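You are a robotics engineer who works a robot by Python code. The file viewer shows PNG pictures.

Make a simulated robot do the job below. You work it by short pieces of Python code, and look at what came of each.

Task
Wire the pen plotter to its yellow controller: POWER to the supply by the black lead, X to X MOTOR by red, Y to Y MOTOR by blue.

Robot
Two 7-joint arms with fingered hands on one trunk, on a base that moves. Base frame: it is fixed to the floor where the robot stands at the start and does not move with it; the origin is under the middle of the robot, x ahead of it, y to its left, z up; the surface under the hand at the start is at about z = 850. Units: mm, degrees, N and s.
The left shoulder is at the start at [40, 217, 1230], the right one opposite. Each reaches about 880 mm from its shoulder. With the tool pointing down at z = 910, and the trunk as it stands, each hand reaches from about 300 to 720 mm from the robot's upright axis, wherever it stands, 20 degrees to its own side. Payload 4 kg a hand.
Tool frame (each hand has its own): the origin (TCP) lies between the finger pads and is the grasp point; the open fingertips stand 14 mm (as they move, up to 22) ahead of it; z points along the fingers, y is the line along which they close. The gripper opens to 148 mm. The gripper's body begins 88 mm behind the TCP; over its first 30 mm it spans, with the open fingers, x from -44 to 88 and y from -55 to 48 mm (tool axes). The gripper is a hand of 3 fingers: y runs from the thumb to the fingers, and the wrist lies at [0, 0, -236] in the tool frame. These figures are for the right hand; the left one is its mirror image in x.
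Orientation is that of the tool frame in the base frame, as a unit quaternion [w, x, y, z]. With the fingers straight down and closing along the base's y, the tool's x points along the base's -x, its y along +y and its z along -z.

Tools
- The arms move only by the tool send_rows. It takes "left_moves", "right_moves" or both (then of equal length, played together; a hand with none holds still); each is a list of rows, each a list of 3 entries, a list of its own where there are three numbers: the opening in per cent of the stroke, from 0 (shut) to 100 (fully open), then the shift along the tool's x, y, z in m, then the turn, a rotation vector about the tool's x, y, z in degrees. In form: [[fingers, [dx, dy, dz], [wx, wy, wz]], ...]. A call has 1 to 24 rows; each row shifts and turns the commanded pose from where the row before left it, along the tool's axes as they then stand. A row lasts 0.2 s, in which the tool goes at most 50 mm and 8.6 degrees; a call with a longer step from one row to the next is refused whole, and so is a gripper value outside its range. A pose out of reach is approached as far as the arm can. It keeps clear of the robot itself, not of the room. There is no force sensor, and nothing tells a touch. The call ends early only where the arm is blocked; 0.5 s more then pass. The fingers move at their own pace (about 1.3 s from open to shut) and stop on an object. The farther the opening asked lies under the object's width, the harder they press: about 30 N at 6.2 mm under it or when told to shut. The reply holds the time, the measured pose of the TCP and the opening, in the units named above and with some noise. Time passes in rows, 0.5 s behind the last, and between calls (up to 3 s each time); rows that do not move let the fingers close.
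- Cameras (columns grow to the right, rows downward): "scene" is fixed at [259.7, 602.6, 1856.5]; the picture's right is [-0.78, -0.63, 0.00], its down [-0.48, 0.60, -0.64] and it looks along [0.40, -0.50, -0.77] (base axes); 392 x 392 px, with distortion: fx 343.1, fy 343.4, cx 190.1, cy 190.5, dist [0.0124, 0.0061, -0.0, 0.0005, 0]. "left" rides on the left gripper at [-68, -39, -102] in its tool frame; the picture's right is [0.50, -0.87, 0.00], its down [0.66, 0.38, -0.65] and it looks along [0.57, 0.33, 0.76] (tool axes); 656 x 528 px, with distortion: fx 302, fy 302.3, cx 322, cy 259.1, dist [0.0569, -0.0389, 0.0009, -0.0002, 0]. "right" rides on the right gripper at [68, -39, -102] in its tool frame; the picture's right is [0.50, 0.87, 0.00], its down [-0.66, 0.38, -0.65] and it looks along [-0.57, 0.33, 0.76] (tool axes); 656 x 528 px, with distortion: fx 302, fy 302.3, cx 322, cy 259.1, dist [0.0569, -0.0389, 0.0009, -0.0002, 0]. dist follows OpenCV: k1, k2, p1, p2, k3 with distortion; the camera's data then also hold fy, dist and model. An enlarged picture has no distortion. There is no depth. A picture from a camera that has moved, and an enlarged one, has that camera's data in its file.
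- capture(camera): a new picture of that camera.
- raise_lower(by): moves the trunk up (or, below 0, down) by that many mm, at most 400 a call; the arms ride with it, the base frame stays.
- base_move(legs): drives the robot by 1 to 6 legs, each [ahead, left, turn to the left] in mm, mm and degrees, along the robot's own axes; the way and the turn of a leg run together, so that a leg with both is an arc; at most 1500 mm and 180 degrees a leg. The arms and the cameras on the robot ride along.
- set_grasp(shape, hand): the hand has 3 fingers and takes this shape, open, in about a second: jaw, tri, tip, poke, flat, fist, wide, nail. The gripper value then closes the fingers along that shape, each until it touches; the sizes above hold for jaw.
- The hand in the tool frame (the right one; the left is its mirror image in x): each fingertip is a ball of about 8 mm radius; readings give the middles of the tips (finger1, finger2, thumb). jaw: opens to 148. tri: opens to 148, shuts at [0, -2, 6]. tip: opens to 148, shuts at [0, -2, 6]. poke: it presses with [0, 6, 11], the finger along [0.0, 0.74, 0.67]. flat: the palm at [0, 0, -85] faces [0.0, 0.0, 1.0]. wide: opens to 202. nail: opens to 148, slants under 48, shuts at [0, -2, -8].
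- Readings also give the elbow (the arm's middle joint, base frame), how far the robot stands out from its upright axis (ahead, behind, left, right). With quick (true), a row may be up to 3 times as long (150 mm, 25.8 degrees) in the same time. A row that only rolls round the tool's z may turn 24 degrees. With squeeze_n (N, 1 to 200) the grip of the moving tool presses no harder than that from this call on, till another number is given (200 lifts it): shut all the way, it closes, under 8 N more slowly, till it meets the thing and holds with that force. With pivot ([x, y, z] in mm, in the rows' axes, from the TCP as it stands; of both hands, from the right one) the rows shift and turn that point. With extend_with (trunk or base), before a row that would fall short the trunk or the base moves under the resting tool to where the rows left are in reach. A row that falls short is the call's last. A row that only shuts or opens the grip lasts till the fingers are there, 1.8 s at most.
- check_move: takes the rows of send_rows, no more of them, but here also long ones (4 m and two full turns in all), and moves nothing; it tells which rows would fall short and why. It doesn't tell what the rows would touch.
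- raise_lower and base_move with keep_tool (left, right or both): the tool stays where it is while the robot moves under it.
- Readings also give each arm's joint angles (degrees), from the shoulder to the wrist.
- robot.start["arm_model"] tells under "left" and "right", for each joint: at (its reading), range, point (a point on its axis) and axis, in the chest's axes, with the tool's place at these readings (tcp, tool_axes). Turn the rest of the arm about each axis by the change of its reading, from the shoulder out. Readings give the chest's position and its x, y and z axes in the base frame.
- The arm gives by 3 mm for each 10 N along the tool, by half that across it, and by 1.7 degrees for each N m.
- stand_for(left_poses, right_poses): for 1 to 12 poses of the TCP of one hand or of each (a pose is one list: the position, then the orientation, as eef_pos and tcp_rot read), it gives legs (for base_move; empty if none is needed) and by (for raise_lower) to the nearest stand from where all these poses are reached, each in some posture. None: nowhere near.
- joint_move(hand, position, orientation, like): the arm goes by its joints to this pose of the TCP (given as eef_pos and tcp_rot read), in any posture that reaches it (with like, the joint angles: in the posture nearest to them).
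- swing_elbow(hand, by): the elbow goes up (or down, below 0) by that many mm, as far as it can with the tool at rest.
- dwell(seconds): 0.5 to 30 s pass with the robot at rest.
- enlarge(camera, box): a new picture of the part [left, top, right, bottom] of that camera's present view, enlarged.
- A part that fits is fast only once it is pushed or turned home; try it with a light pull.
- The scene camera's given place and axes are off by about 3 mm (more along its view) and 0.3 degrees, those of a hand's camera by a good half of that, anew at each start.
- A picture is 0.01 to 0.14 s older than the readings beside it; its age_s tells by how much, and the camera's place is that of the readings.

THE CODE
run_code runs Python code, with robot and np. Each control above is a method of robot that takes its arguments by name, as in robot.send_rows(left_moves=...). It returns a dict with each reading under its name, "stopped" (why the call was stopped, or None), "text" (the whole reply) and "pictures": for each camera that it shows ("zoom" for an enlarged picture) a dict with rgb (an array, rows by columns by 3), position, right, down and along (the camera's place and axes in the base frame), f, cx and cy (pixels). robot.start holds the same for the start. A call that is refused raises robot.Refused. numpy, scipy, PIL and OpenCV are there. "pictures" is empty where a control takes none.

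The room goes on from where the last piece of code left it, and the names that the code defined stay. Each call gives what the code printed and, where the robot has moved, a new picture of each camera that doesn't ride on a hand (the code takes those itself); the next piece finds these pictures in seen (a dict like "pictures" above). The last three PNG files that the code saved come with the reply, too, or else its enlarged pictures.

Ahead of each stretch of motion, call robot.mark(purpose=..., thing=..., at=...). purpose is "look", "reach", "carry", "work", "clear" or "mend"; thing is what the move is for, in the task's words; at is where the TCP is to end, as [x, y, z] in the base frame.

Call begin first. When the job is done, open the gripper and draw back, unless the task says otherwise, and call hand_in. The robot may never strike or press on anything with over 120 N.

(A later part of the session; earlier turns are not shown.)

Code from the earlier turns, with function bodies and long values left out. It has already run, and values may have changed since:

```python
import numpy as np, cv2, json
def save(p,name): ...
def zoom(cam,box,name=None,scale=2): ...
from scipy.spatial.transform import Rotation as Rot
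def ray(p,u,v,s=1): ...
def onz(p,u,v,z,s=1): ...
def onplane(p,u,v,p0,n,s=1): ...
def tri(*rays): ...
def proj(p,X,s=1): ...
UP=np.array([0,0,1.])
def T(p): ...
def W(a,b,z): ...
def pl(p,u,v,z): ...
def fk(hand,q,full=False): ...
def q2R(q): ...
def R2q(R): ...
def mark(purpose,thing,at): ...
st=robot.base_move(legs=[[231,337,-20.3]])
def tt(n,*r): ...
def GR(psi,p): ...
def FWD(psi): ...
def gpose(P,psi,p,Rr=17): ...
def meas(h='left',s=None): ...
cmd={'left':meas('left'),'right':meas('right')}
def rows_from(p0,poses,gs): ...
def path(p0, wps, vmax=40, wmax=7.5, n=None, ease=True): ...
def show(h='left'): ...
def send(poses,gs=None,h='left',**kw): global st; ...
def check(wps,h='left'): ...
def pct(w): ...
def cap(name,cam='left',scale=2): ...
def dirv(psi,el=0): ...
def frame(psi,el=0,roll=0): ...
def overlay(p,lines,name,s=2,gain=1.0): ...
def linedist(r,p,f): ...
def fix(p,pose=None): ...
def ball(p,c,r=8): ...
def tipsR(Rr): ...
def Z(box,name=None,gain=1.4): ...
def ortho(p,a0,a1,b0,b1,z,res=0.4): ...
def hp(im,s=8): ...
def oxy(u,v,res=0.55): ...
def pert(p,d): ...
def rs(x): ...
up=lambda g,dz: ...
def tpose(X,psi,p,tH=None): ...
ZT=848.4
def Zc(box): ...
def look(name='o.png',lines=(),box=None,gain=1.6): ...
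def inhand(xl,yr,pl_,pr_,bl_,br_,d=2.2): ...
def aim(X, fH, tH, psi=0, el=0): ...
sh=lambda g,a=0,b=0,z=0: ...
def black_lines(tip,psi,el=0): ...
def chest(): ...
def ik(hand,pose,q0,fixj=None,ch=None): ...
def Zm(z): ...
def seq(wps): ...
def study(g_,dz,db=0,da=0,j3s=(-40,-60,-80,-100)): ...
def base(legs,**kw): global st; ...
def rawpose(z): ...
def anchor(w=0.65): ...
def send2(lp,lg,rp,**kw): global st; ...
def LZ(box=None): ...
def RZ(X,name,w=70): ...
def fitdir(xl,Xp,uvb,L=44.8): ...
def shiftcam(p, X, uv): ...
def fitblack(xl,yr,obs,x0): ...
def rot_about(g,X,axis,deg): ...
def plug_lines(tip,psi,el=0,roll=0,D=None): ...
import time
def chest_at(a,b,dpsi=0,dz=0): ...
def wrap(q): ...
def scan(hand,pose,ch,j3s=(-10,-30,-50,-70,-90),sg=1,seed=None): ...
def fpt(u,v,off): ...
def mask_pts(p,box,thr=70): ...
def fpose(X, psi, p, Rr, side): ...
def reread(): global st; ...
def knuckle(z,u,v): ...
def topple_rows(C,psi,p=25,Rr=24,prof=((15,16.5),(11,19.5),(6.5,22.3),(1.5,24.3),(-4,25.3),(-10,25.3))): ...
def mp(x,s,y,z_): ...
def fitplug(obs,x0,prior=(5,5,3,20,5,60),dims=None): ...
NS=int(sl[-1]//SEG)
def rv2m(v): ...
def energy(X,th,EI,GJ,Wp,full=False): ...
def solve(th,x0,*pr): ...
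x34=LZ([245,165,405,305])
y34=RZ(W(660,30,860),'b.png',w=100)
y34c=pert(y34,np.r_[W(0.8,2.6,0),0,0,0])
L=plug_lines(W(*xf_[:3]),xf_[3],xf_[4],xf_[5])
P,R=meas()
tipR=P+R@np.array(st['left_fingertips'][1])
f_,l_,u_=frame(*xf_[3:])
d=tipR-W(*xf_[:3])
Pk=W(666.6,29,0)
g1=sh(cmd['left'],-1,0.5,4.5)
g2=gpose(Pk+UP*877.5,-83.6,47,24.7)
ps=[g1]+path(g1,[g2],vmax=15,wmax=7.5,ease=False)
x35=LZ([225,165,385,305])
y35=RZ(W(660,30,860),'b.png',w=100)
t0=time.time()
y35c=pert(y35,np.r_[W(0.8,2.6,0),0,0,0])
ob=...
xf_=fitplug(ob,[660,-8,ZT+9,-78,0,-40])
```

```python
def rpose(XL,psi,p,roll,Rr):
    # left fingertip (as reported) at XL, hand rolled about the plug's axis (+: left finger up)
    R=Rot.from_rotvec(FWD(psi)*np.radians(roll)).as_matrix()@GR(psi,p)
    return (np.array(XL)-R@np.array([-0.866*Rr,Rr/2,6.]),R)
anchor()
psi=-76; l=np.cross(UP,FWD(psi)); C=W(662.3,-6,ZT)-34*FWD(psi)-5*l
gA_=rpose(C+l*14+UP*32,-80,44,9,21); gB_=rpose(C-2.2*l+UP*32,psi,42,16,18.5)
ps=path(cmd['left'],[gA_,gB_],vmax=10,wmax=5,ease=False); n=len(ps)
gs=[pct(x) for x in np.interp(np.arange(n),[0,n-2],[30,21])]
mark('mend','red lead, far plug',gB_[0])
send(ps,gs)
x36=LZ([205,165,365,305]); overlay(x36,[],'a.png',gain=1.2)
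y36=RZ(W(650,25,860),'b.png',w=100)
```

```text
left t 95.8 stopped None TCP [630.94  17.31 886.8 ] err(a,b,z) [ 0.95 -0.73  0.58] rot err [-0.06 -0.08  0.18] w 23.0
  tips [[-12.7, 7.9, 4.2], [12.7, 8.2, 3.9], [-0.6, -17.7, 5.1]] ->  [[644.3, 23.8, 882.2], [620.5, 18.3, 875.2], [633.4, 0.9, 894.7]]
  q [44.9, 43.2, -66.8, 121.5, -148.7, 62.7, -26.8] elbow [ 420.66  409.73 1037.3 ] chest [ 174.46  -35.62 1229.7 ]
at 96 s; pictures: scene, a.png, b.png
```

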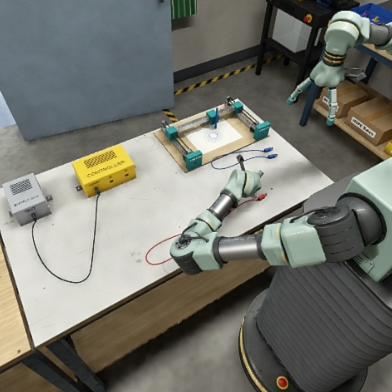

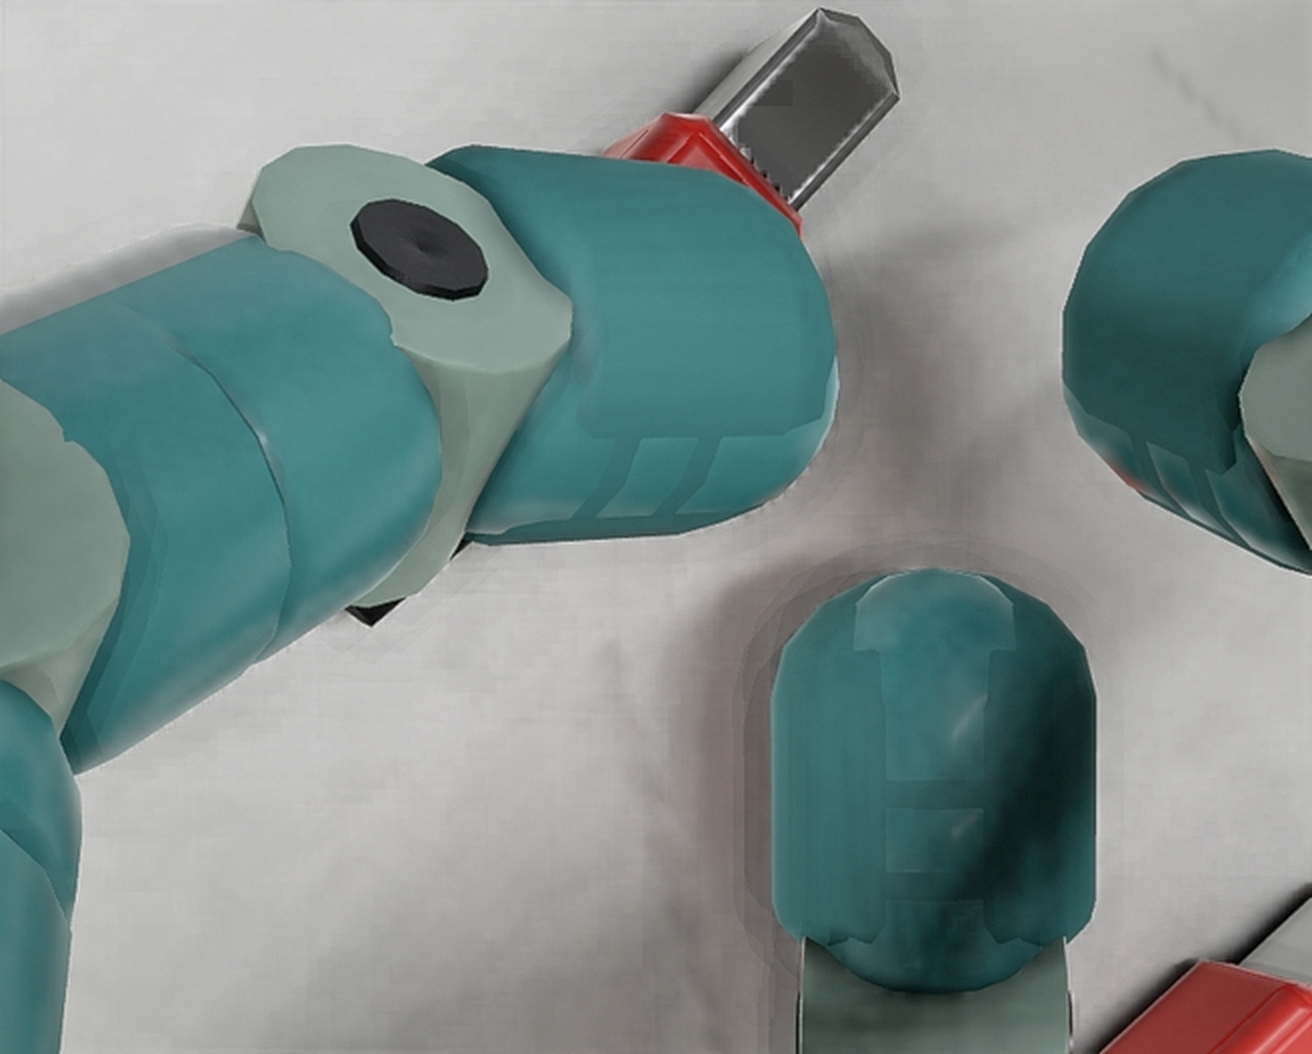

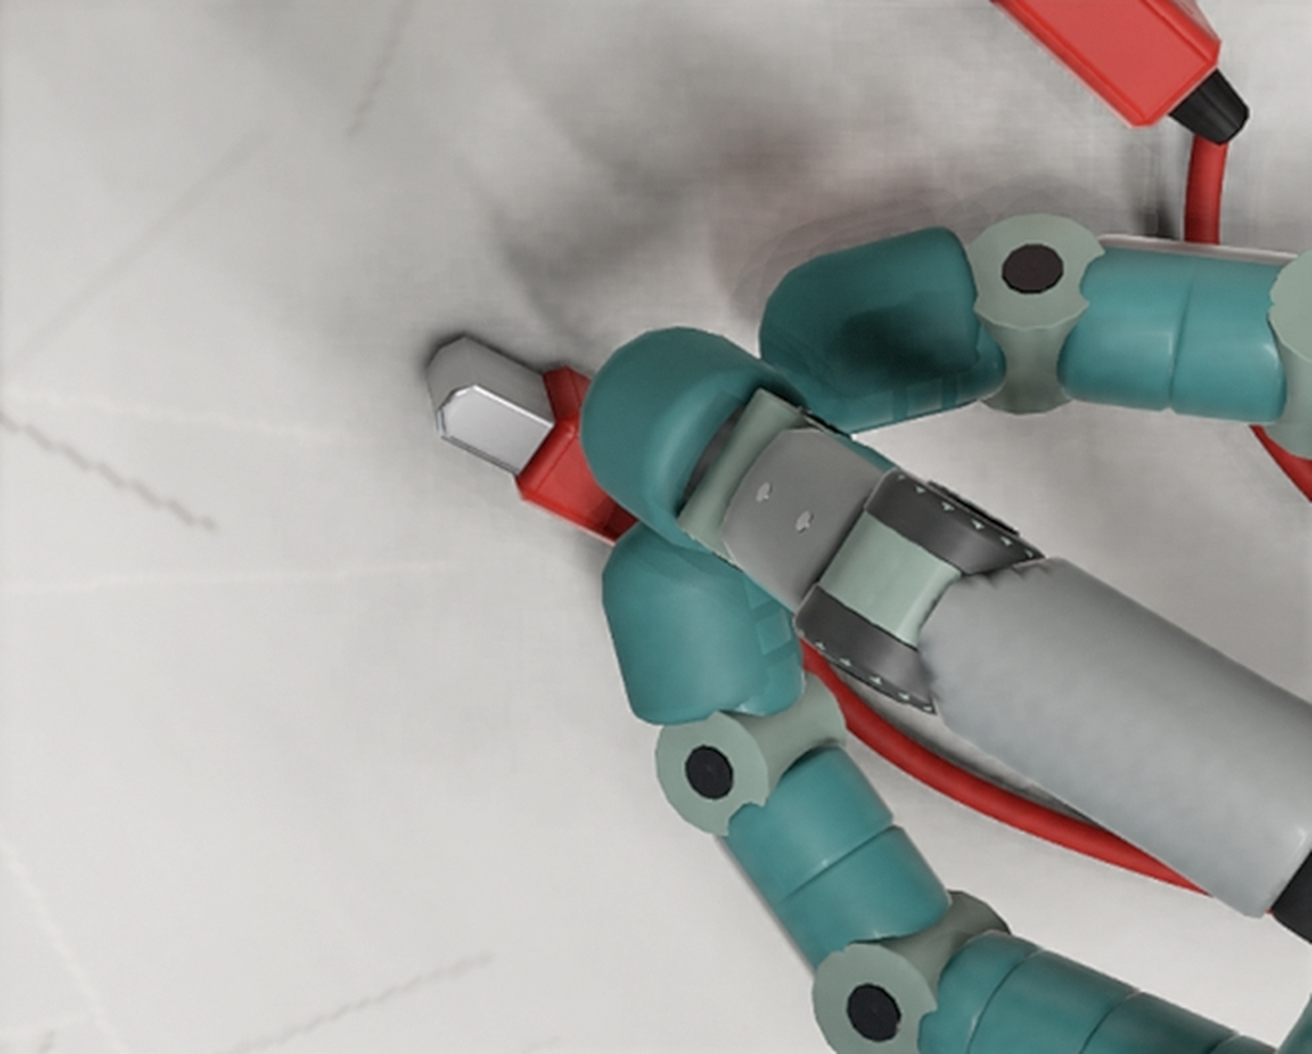

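```python
print(knuckle(x36,420,247))
y36c=pert(y36,np.r_[W(0.8,2.6,0),0,0,0])
ob=[(x36,(820,10),(2,4,5.8)),(x36,(898,97),(2,-4,5.8)),(x36,(712,122),(14,4,5.8)),(x36,(797,208),(14,-4,5.8)),
    (y36c,(467,336),(2,-4,-5.8)),(y36c,(473,386),(2,-4,5.8)),(y36c,(444,437),(2,4,5.8)),(y36c,(552,424),(14,-4,5.8)),(y36c,(517,474),(14,4,5.8))]
xf_=fitplug(ob,[657,-8,ZT+8,-76,0,0],prior=(5,5,0.3,20,0.5,3))
P,R=meas(); f_,l_,u_=frame(*xf_[3:])
for t_ in [st['left_fingertips'][0],[-16,9.25,6]]:
    d=P+R@np.array(t_)-W(*xf_[:3]); print('left tip in plug frame: back',-d@f_,'left',d@l_,'up',d@u_)
overlay(x36,plug_lines(W(*xf_[:3]),xf_[3],xf_[4],xf_[5]+90),'a.png',gain=1.3)
```

```text
[33.  -6.8]
fit [657.5  -7.2 856.9 -74.2  -0.8  -3.4] res px [  3.  -4.   9.   0.  -8.   7.  -5.  12.  -6.  -2.  -5.  -2. -14.  -1.   1.   4.  -3.   5.]
left tip in plug frame: back 33.842614934765884 left -5.67610798593197 up 24.58767415310929
left tip in plug frame: back 33.512699918278635 left -1.825447934436633 up 23.579669564967745
at 96 s; pictures: a.png
```

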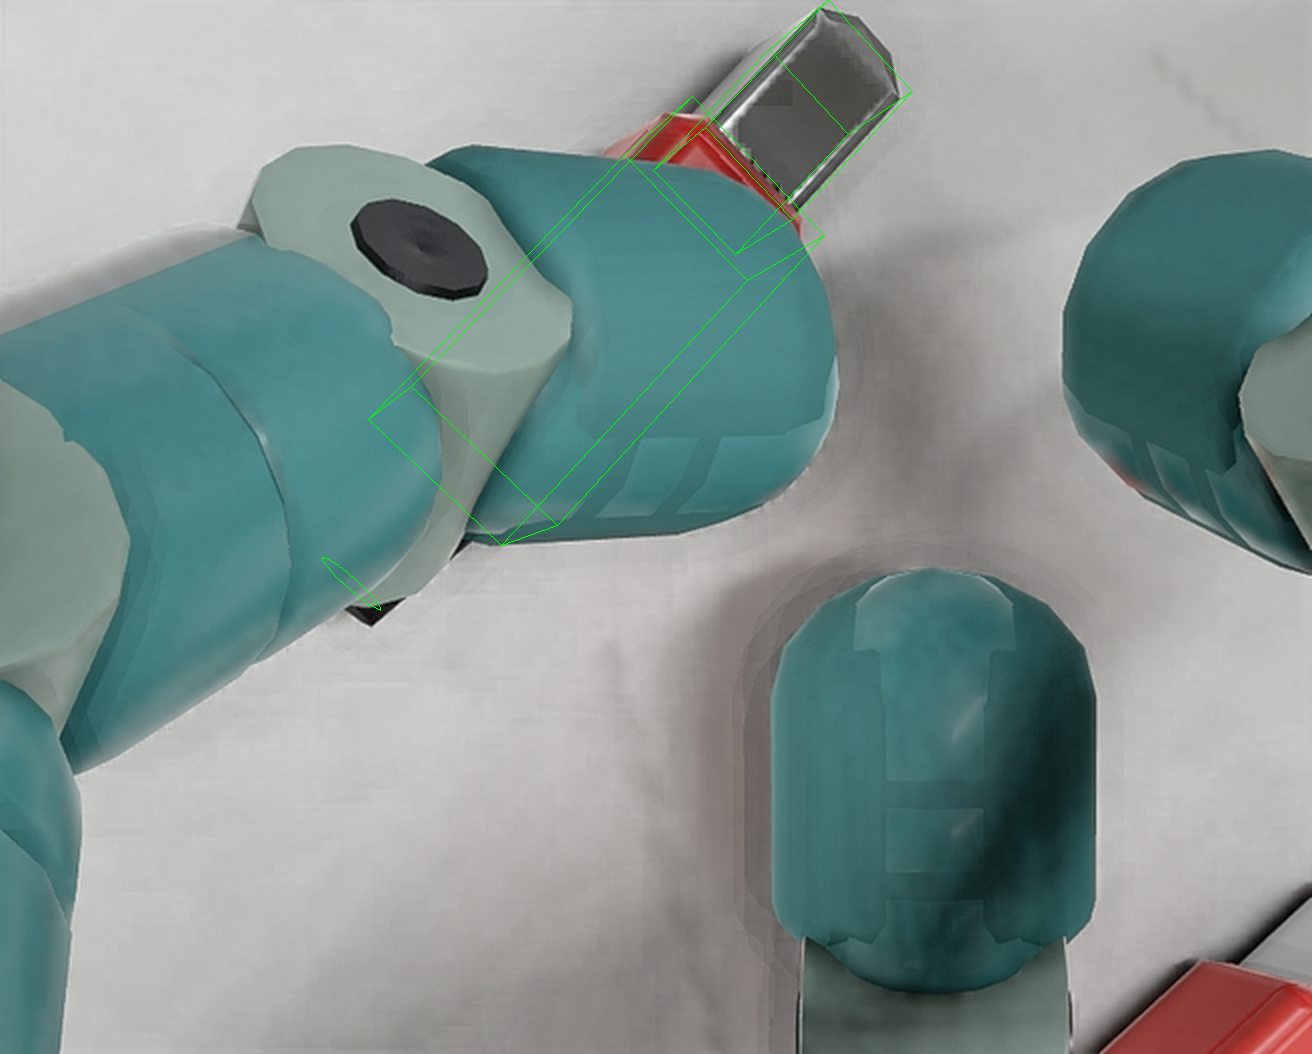

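```python
x36b=LZ([205,165,365,305]); overlay(x36b,[],'a.png',gain=1.2)
r=robot.capture(camera='left'); print(r['text'][:600]); print(r['taken'])
```

```text
taken
at 96 s; pictures: a.png
```

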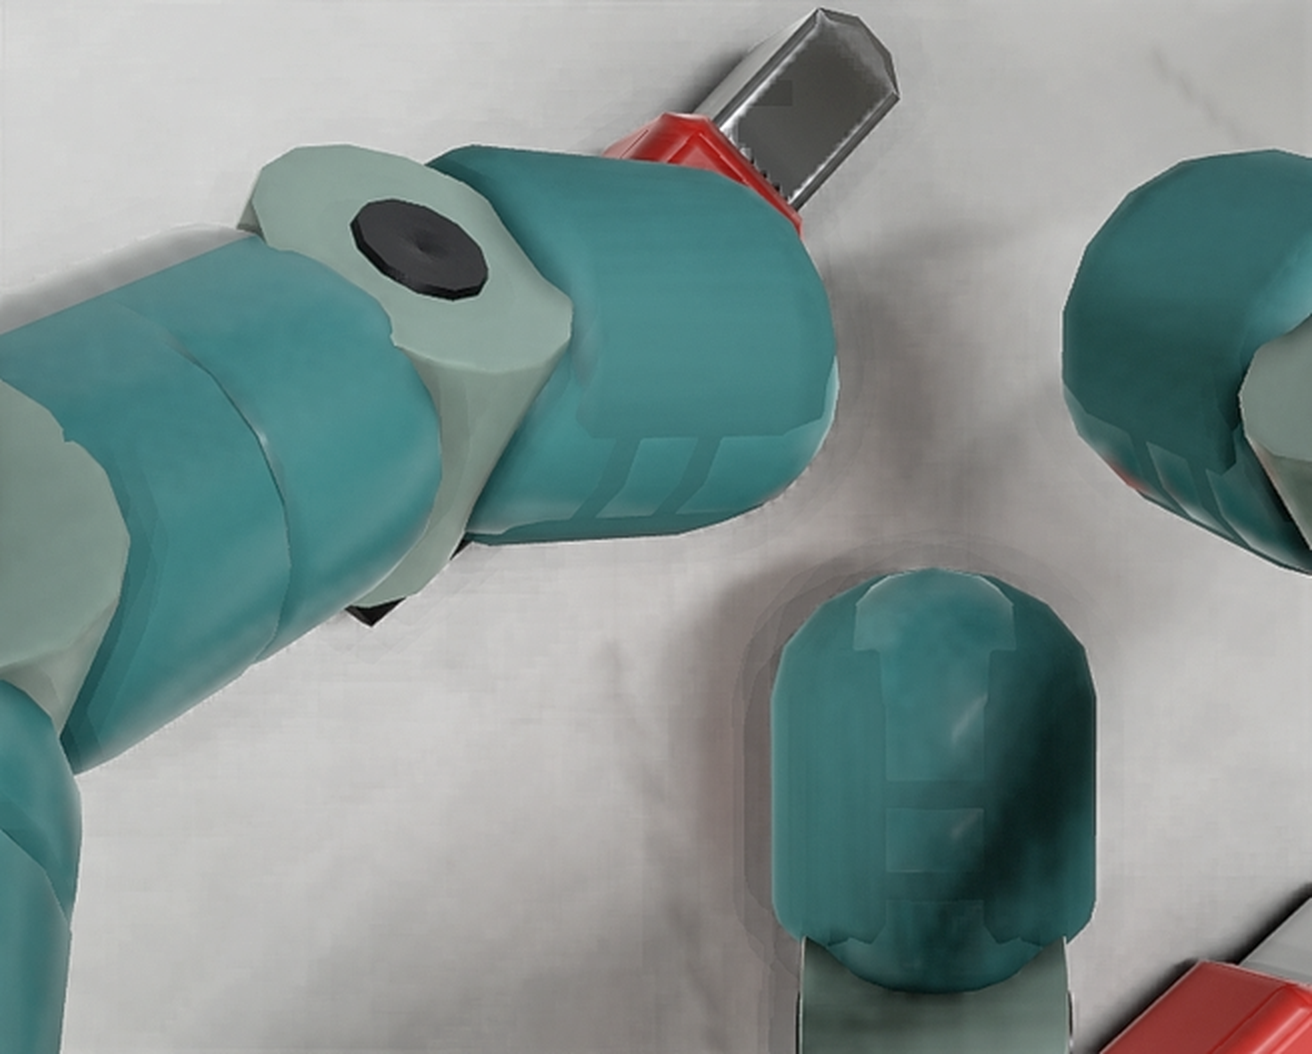

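```python
anchor()
psi=-74; l=np.cross(UP,FWD(psi)); C0=W(657.4,-7.2,ZT)-36.5*FWD(psi)   # standing axis at the press point
RQ=18.8
g1=rpose(C0-2.2*l+UP*31.5,psi,42,16,RQ); g2=rpose(C0-2.2*l+UP*29.5,psi,42,16,RQ); g3=rpose(C0-2.2*l+UP*28.5,psi,42,16,RQ)
send([g1,g2,g3],[pct(26),pct(22),pct(22)])
x37=LZ([205,150,365,290]); overlay(x37,[],'a.png',gain=1.2)
y37=RZ(W(650,25,860),'b.png',w=100)
```

```text
left t 96.8 stopped None TCP [626.95  18.28 882.3 ] err(a,b,z) [-1.2  -1.01 -0.44] rot err [-0.18  0.1  -0.03] w 21.6
  tips [[-16.6, 9.5, 6.6], [15.0, 8.6, 6.0], [0.3, -18.7, 5.9]] ->  [[644.5, 26.0, 876.0], [615.1, 17.3, 868.4], [629.4, 0.5, 890.1]]
  q [43.6, 43.3, -66.5, 122.4, -151.5, 63.4, -24.5] elbow [ 415.27  413.91 1030.2 ] chest [ 174.46  -35.62 1229.7 ]
at 97 s; pictures: scene, a.png, b.png
```

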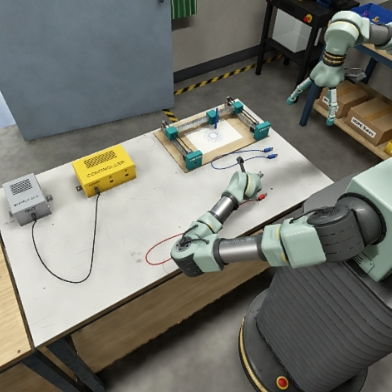

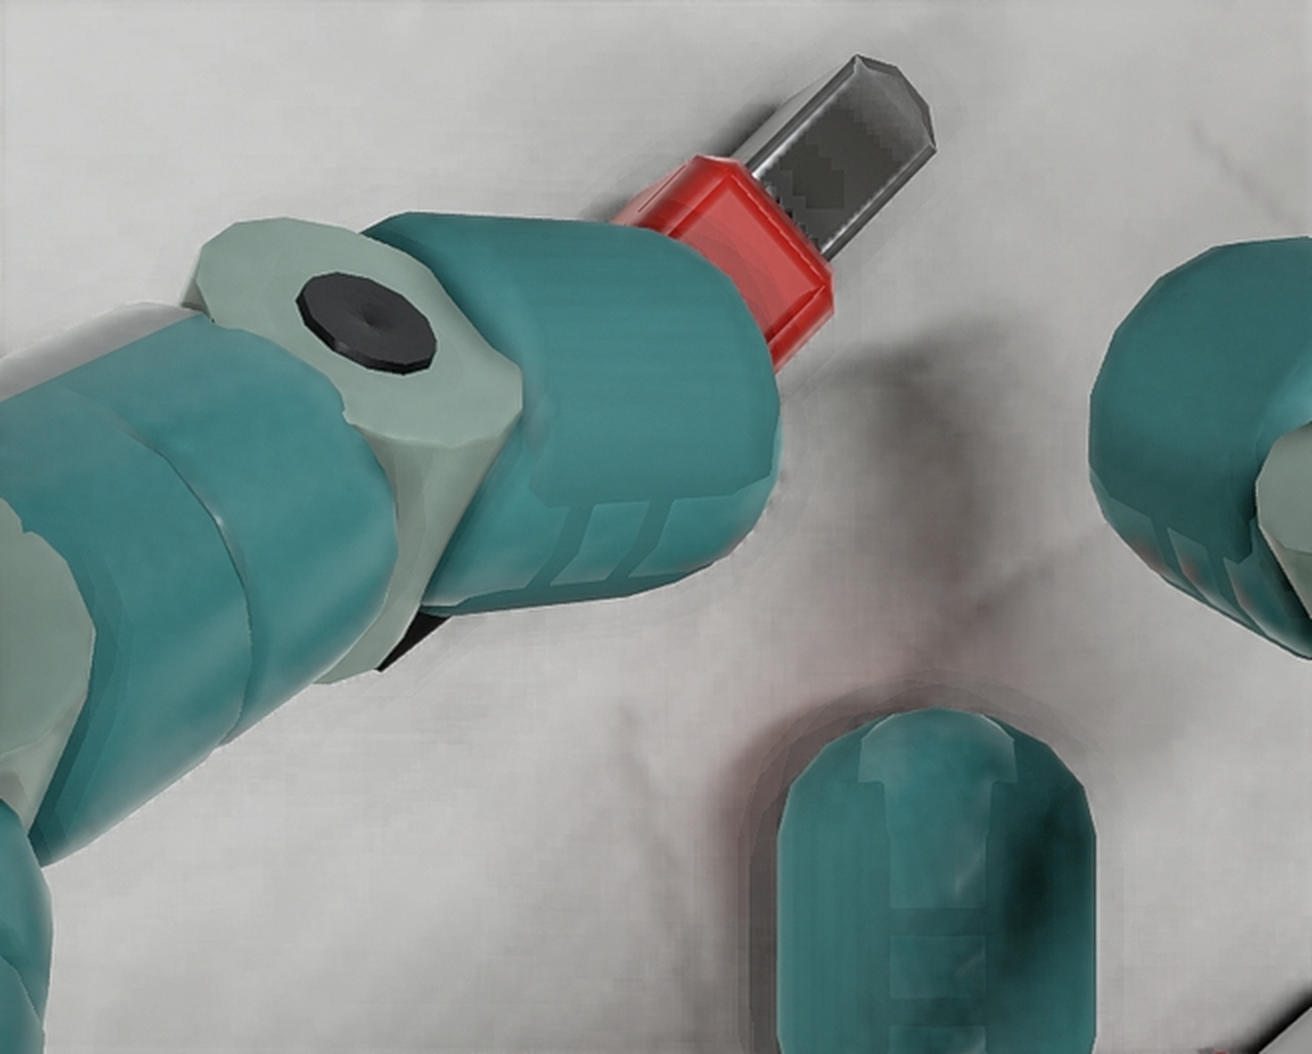

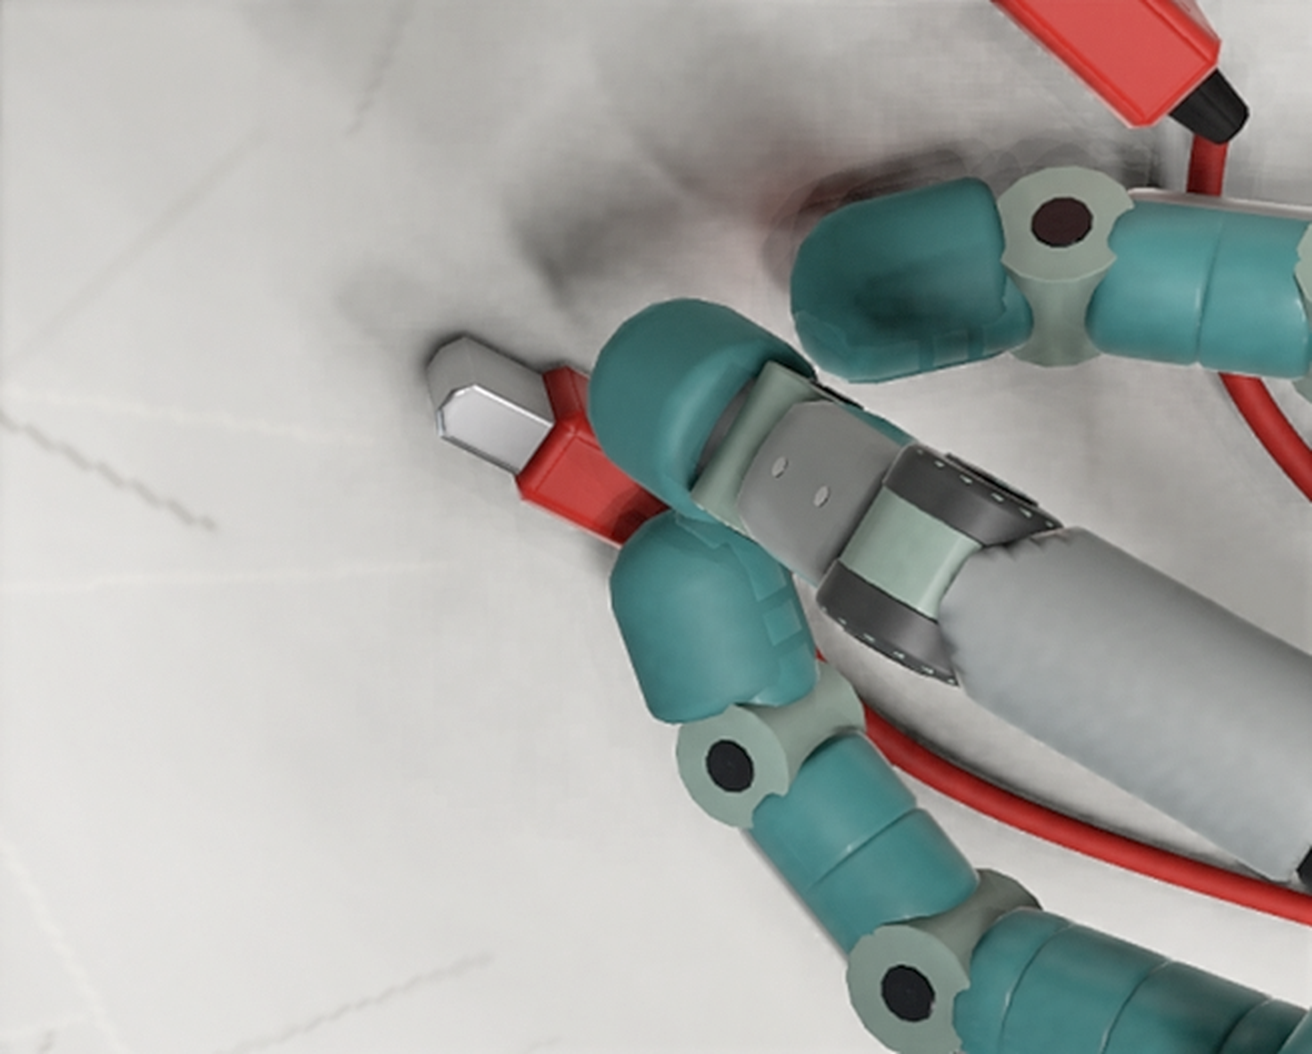

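```python
ps=[rpose(C0+x*l+UP*h,psi,42,16,RQ) for x,h in [(-1.8,25.6),(0.8,26.1),(4,26.9),(8.5,27.4),(13.9,27.1)]]
mark('work','red lead, far plug',ps[-1][0])
send(ps)
x38=LZ([205,150,365,290]); overlay(x38,[],'a.png',gain=1.2)
y38=RZ(W(650,25,860),'b.png',w=100)
```

```text
left t 98.4 stopped None TCP [644.54  24.61 879.5 ] err(a,b,z) [ 0.92  0.88 -1.84] rot err [-0.18  0.1  -0.03] w 21.0
  tips [[-17.3, 9.2, 6.1], [15.0, 8.6, 6.0], [0.3, -18.7, 5.9]] ->  [[662.6, 32.6, 873.9], [632.7, 23.7, 865.6], [647.0, 6.8, 887.3]]
  q [44.6, 43.0, -66.2, 119.2, -148.3, 61.7, -26.9] elbow [ 420.74  406.66 1036.5 ] chest [ 174.42  -35.53 1229.7 ]
at 98 s; pictures: scene, a.png, b.png
```

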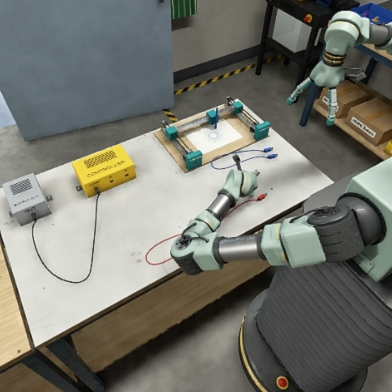

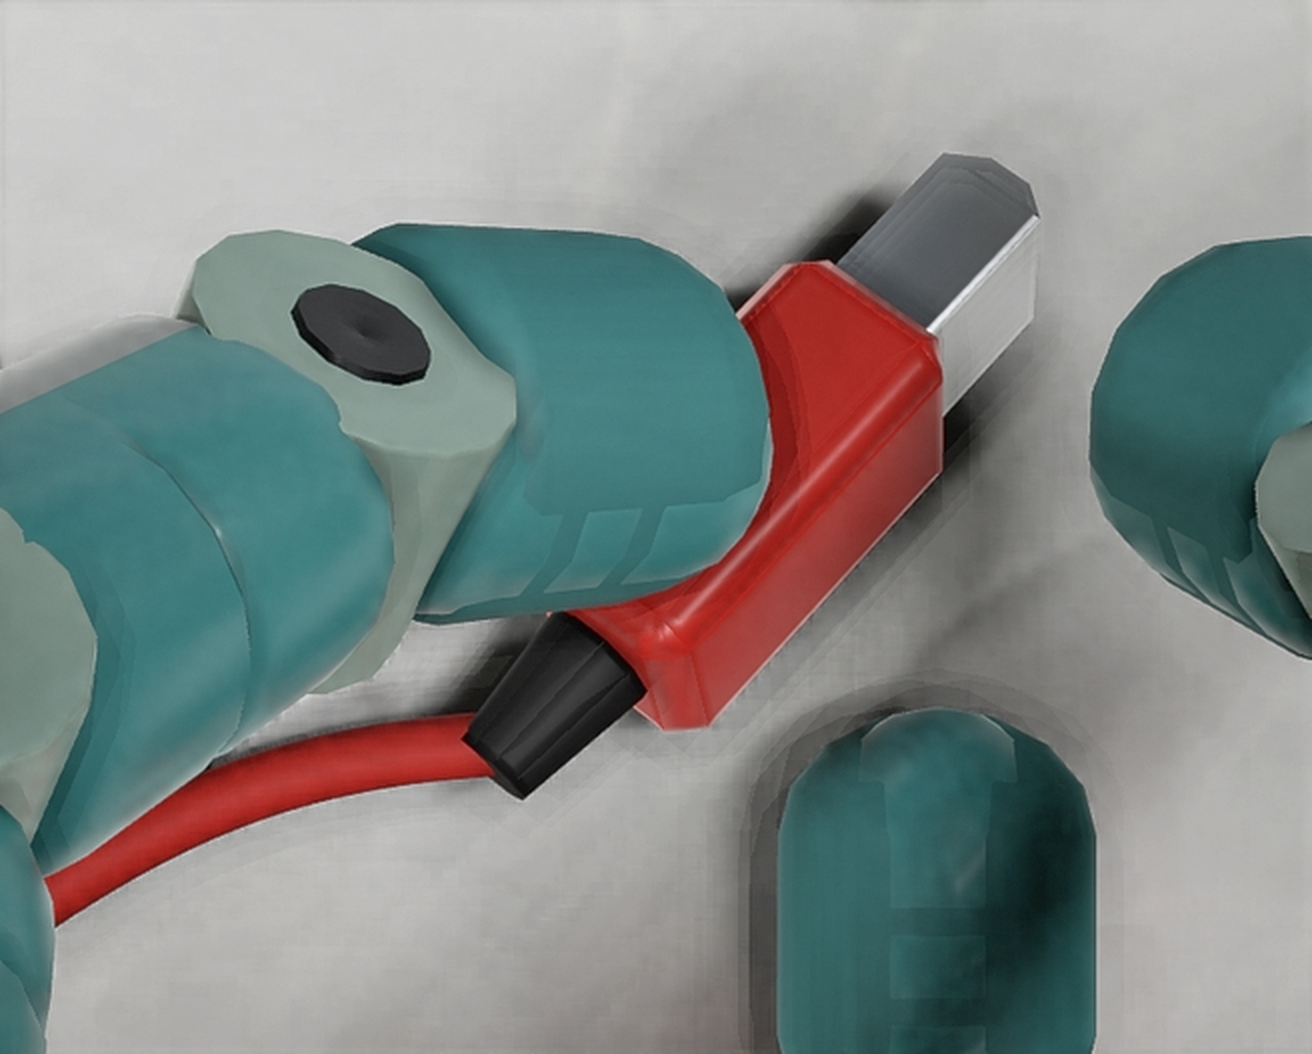

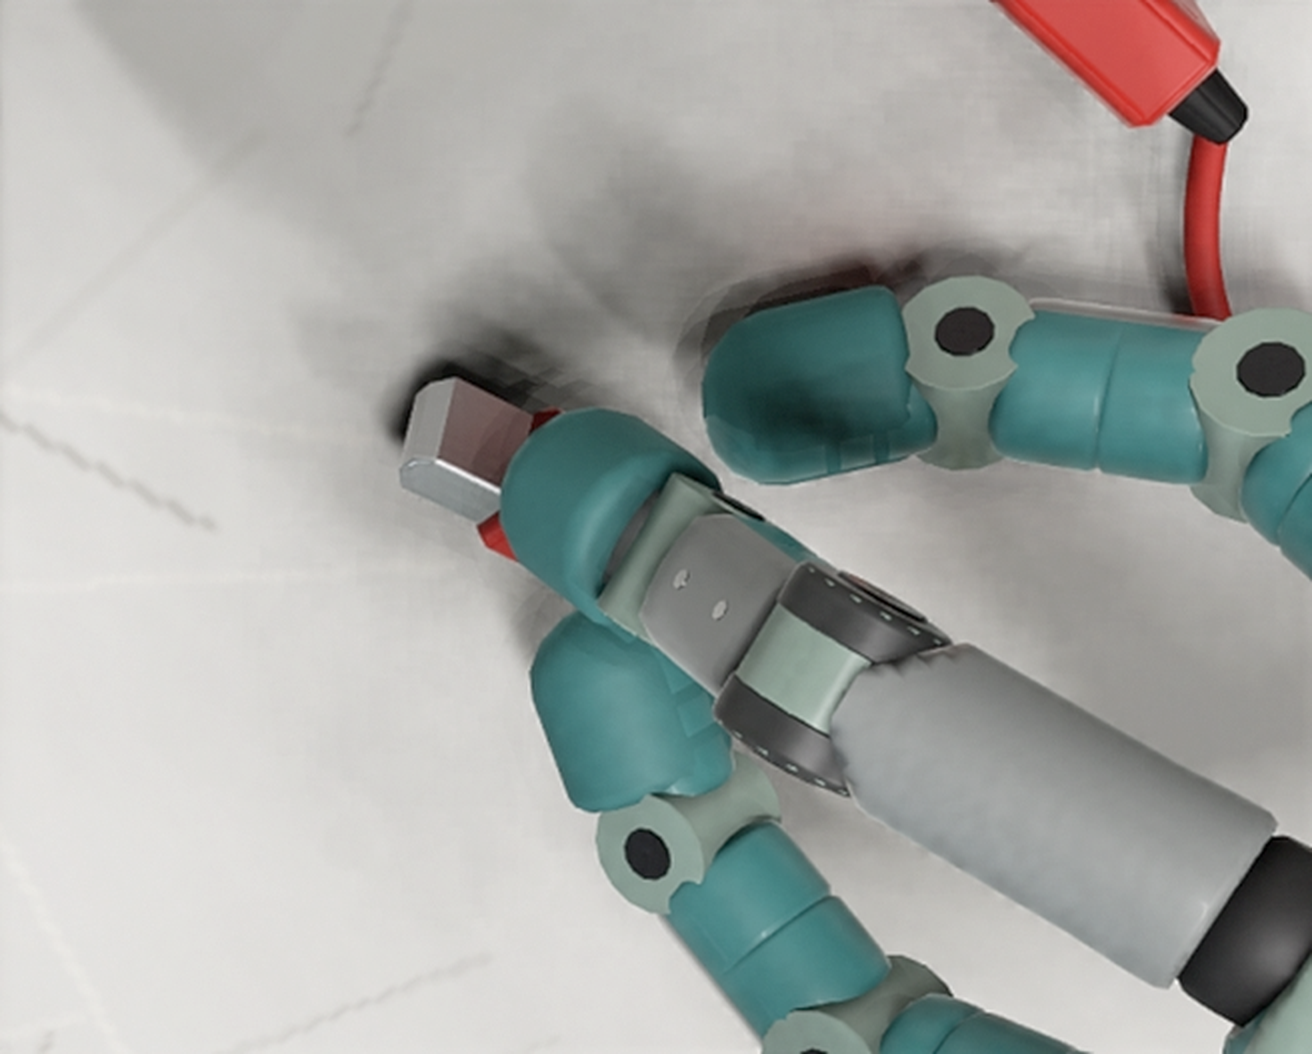

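```python
y38c=pert(y38,np.r_[W(0.8,2.6,0),0,0,0])
ob=[(x38,(944,153),(2,4,5.8)),(x38,(1040,215),(2,-4,5.8)),(x38,(1033,315),(2,-4,-5.8)),(x38,(838,266),(14,4,5.8)),(x38,(930,331),(14,-4,5.8)),(x38,(494,768),(50.5,0,0)),
    (y38c,(458,378),(2,-4,-5.8)),(y38c,(435,461),(2,-4,5.8)),(y38c,(531,415),(14,-4,-5.8)),(y38c,(402,487),(2,4,5.8))]
xf_=fitplug(ob,[664,-8,ZT+9.5,-74,0,-45],prior=(5,5,1,20,3,30))
def tipsin(xf_):
    P,R=meas(); f_,l_,u_=frame(*xf_[3:]); lh=np.cross(UP,FWD(xf_[3]))
    for nm,t_ in zip('LRT',st['left_fingertips']):
        X=P+R@np.array(t_); d=X-W(*xf_[:3]); s_=-d@f_; ax=W(*xf_[:3])-s_*f_
        print(nm,'plug frame: back %.1f left %.1f up %.1f | level: x %.1f h %.1f (axis h %.1f)'%(s_,d@l_,d@u_,(X-ax)@lh,X[2]-ZT,ax[2]-ZT))
tipsin(xf_)
overlay(x38,plug_lines(W(*xf_[:3]),xf_[3],xf_[4],xf_[5]+90),'a.png',gain=1.3)
```

```text
fit [663.4  -4.8 858.1 -73.7  -2.2 -34. ] res px [ 2. -1.  5.  1.  2.  5. -9.  7. -2. 10.  6. -7. -9.  3. -9.  1.  2. 10. -9.  2.]
L plug frame: back 36.7 left 0.0 up 17.4 | level: x 9.7 h 25.5 (axis h 11.1)
R plug frame: back 36.2 left -21.2 up -7.0 | level: x -21.5 h 17.2 (axis h 11.1)
T plug frame: back 16.8 left -26.3 up 16.7 | level: x -12.5 h 38.9 (axis h 10.4)
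at 98 s; pictures: a.png
```

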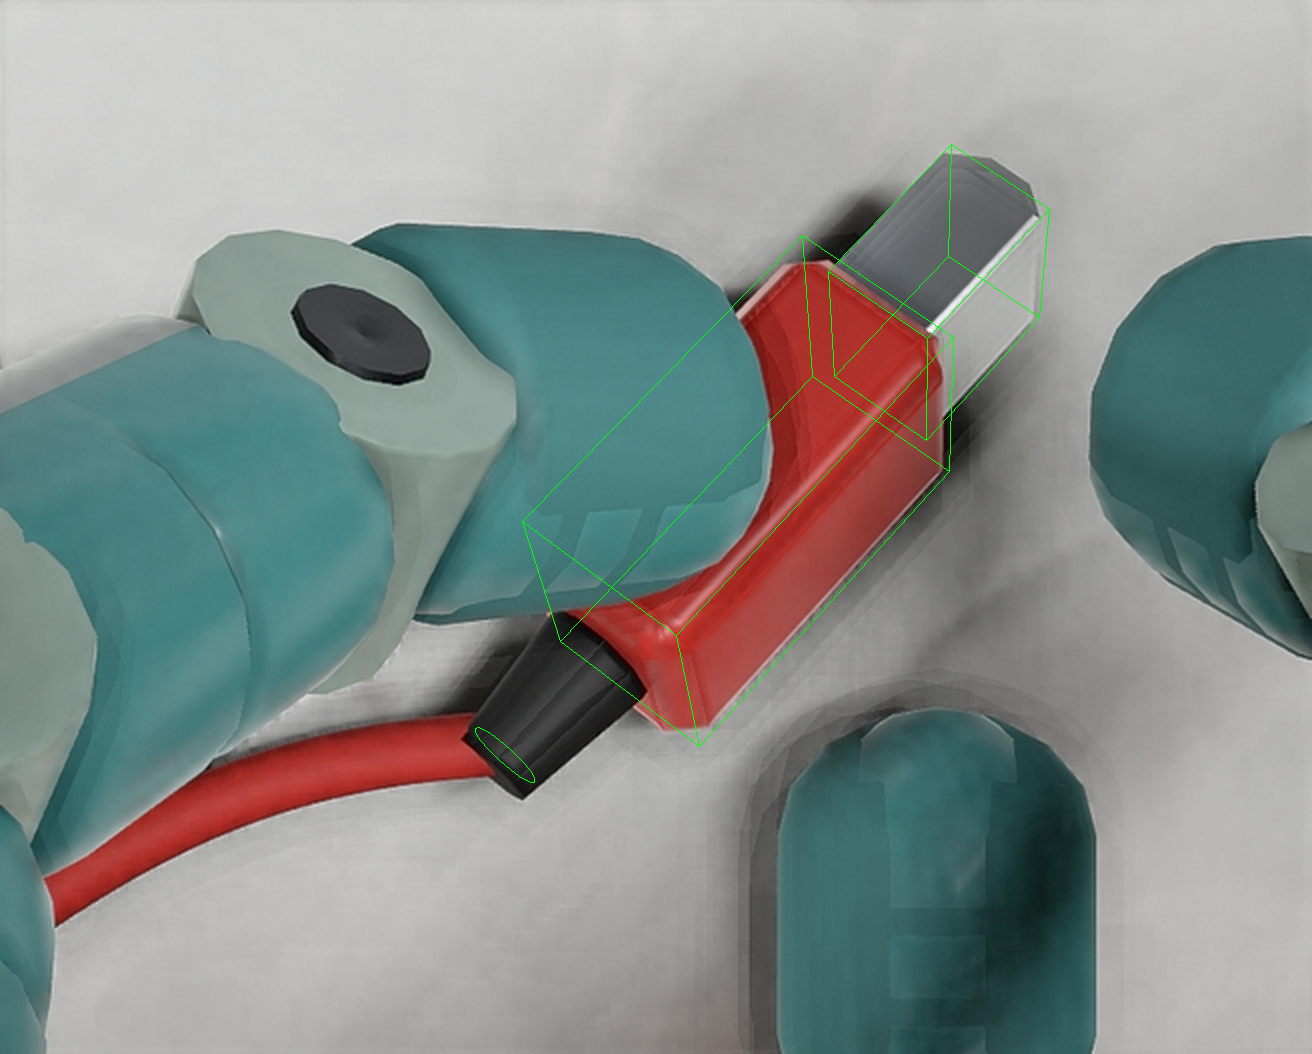

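```python
XL0=cmd['left'][0]+cmd['left'][1]@np.array([-0.866*RQ,RQ/2,6])
ps=[]
for dx,dz,ro,p_ in [(2.5,-1.8,16,42),(5,-3.3,16,43),(7.5,-5,15,44),(10,-7,12.5,45.5)]:
    ps.append(rpose(XL0+l*dx+UP*dz,psi,p_,ro,RQ))
send(ps)
x39=LZ([205,150,365,290]); overlay(x39,[],'a.png',gain=1.2)
y39=RZ(W(660,25,860),'b.png',w=100)
```

```text
left t 99.8 stopped None TCP [652.94  26.99 875.8 ] err(a,b,z) [-0.46 -0.23  0.17] rot err [0.23 0.04 0.07] w 21.4
  tips [[-16.3, 10.1, 6.1], [15.0, 8.6, 6.0], [0.3, -18.7, 5.9]] ->  [[669.9, 34.7, 868.1], [640.5, 25.3, 862.5], [655.5, 9.7, 884.6]]
  q [43.8, 43.7, -64.8, 114.5, -138.4, 55.5, -31.3] elbow [ 414.96  411.87 1034.4 ] chest [ 174.52  -35.49 1229.7 ]
at 100 s; pictures: scene, a.png, b.png
```

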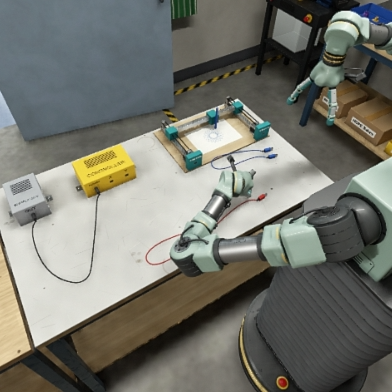

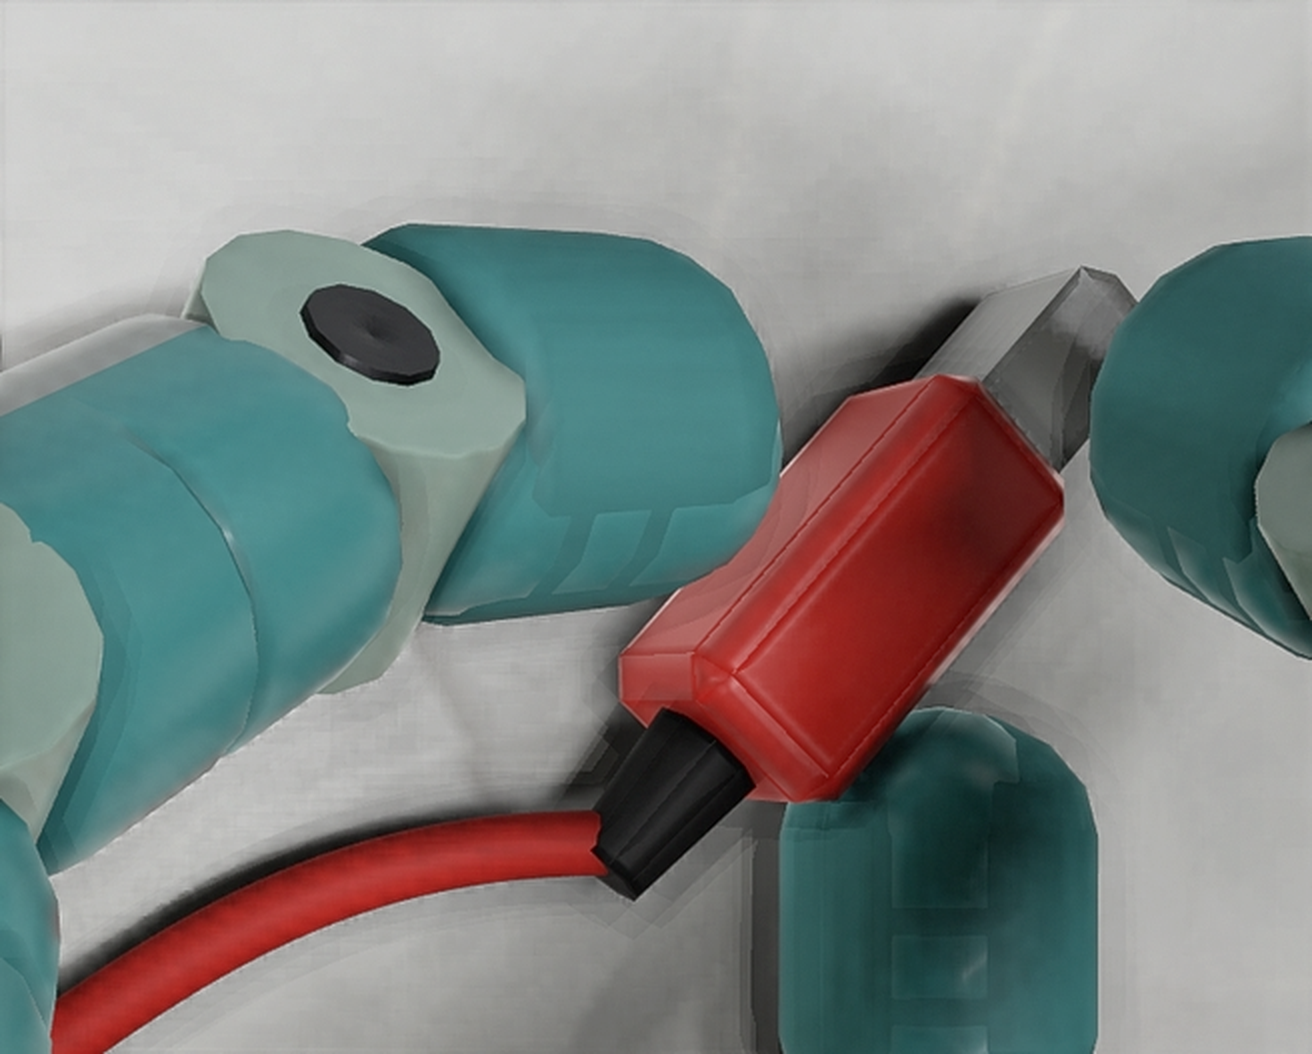

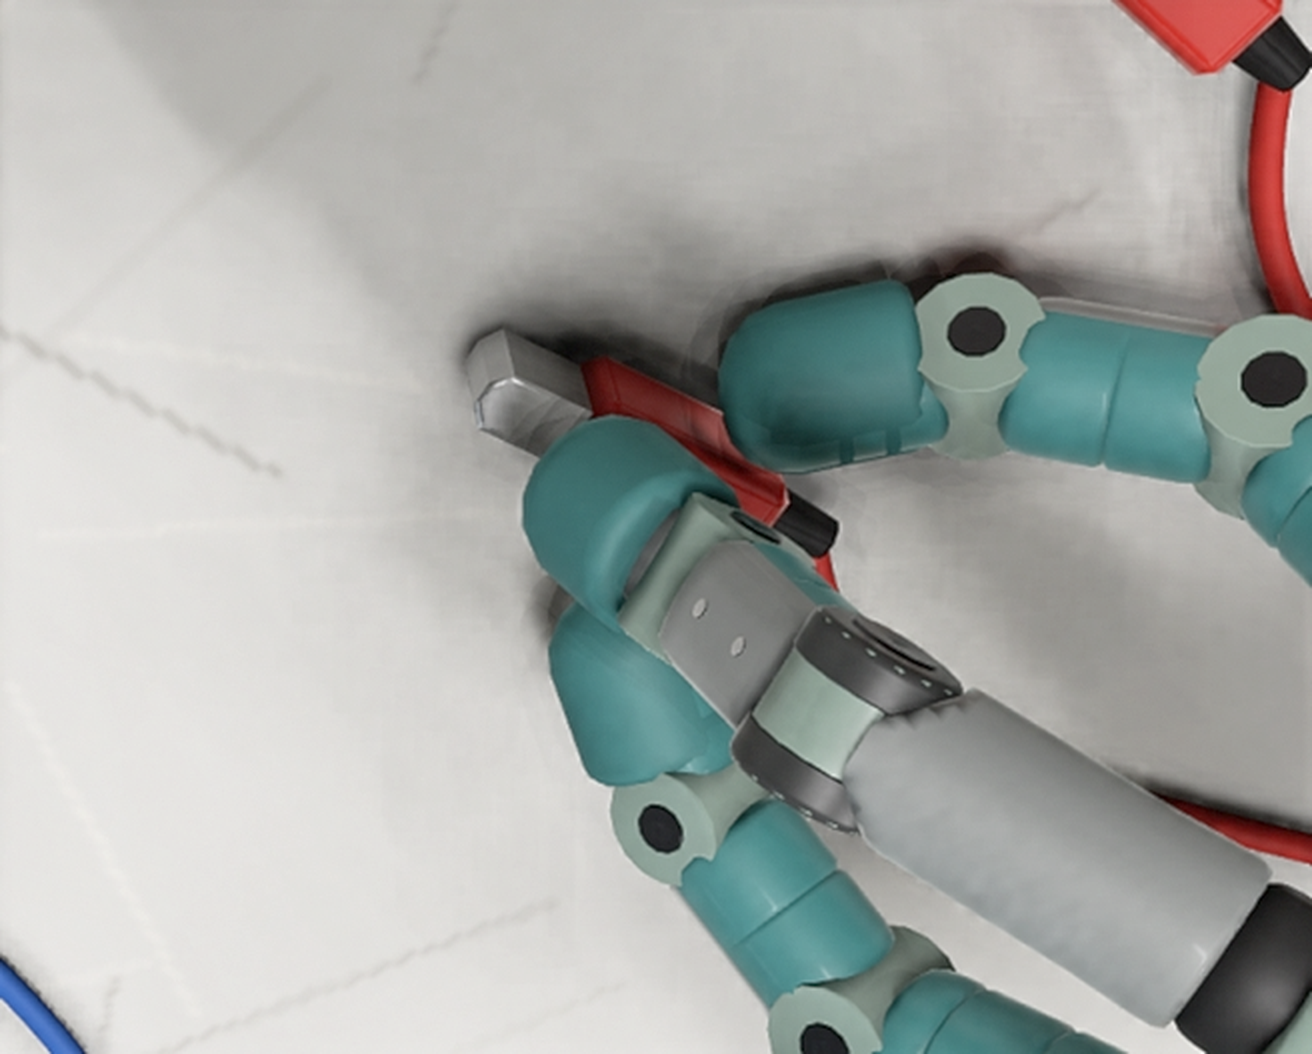

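```python
y39c=pert(y39,np.r_[W(0.8,2.6,0),0,0,0])
ob=[(x39,(1082,268),(2,4,5.8)),(x39,(983,298),(2,4,-5.8)),(x39,(982,383),(14,4,5.8)),(x39,(1060,470),(14,-4,5.8)),(x39,(614,874),(50.5,0,0)),
    (y39c,(506,331),(2,-4,-5.8)),(y39c,(514,377),(2,-4,5.8)),(y39c,(481,428),(2,4,5.8)),(y39c,(592,413),(14,-4,5.8)),(y39c,(833,538),(50.5,0,0))]
xf_=fitplug(ob,[664,-8,ZT+8,-70,0,0],prior=(5,5,0.3,20,0.5,5))
tipsin(xf_)
overlay(x39,plug_lines(W(*xf_[:3]),xf_[3],xf_[4],xf_[5]+90),'a.png',gain=1.3)
```

```text
fit [664.1  -4.7 856.8 -72.5  -1.2  -1.2] res px [  1.  -3.   7.   1.  -7.  12.  -5.  17.   5.   2. -10.   0. -10.   1. -12.   3.  -2.   6. -16.   4.]
L plug frame: back 36.1 left 17.2 up 10.9 | level: x 17.4 h 19.7 (axis h 9.2)
R plug frame: back 35.8 left -13.5 up 4.5 | level: x -13.4 h 14.1 (axis h 9.2)
T plug frame: back 16.9 left -4.4 up 27.4 | level: x -3.8 h 36.2 (axis h 8.8)
at 100 s; pictures: a.png
```

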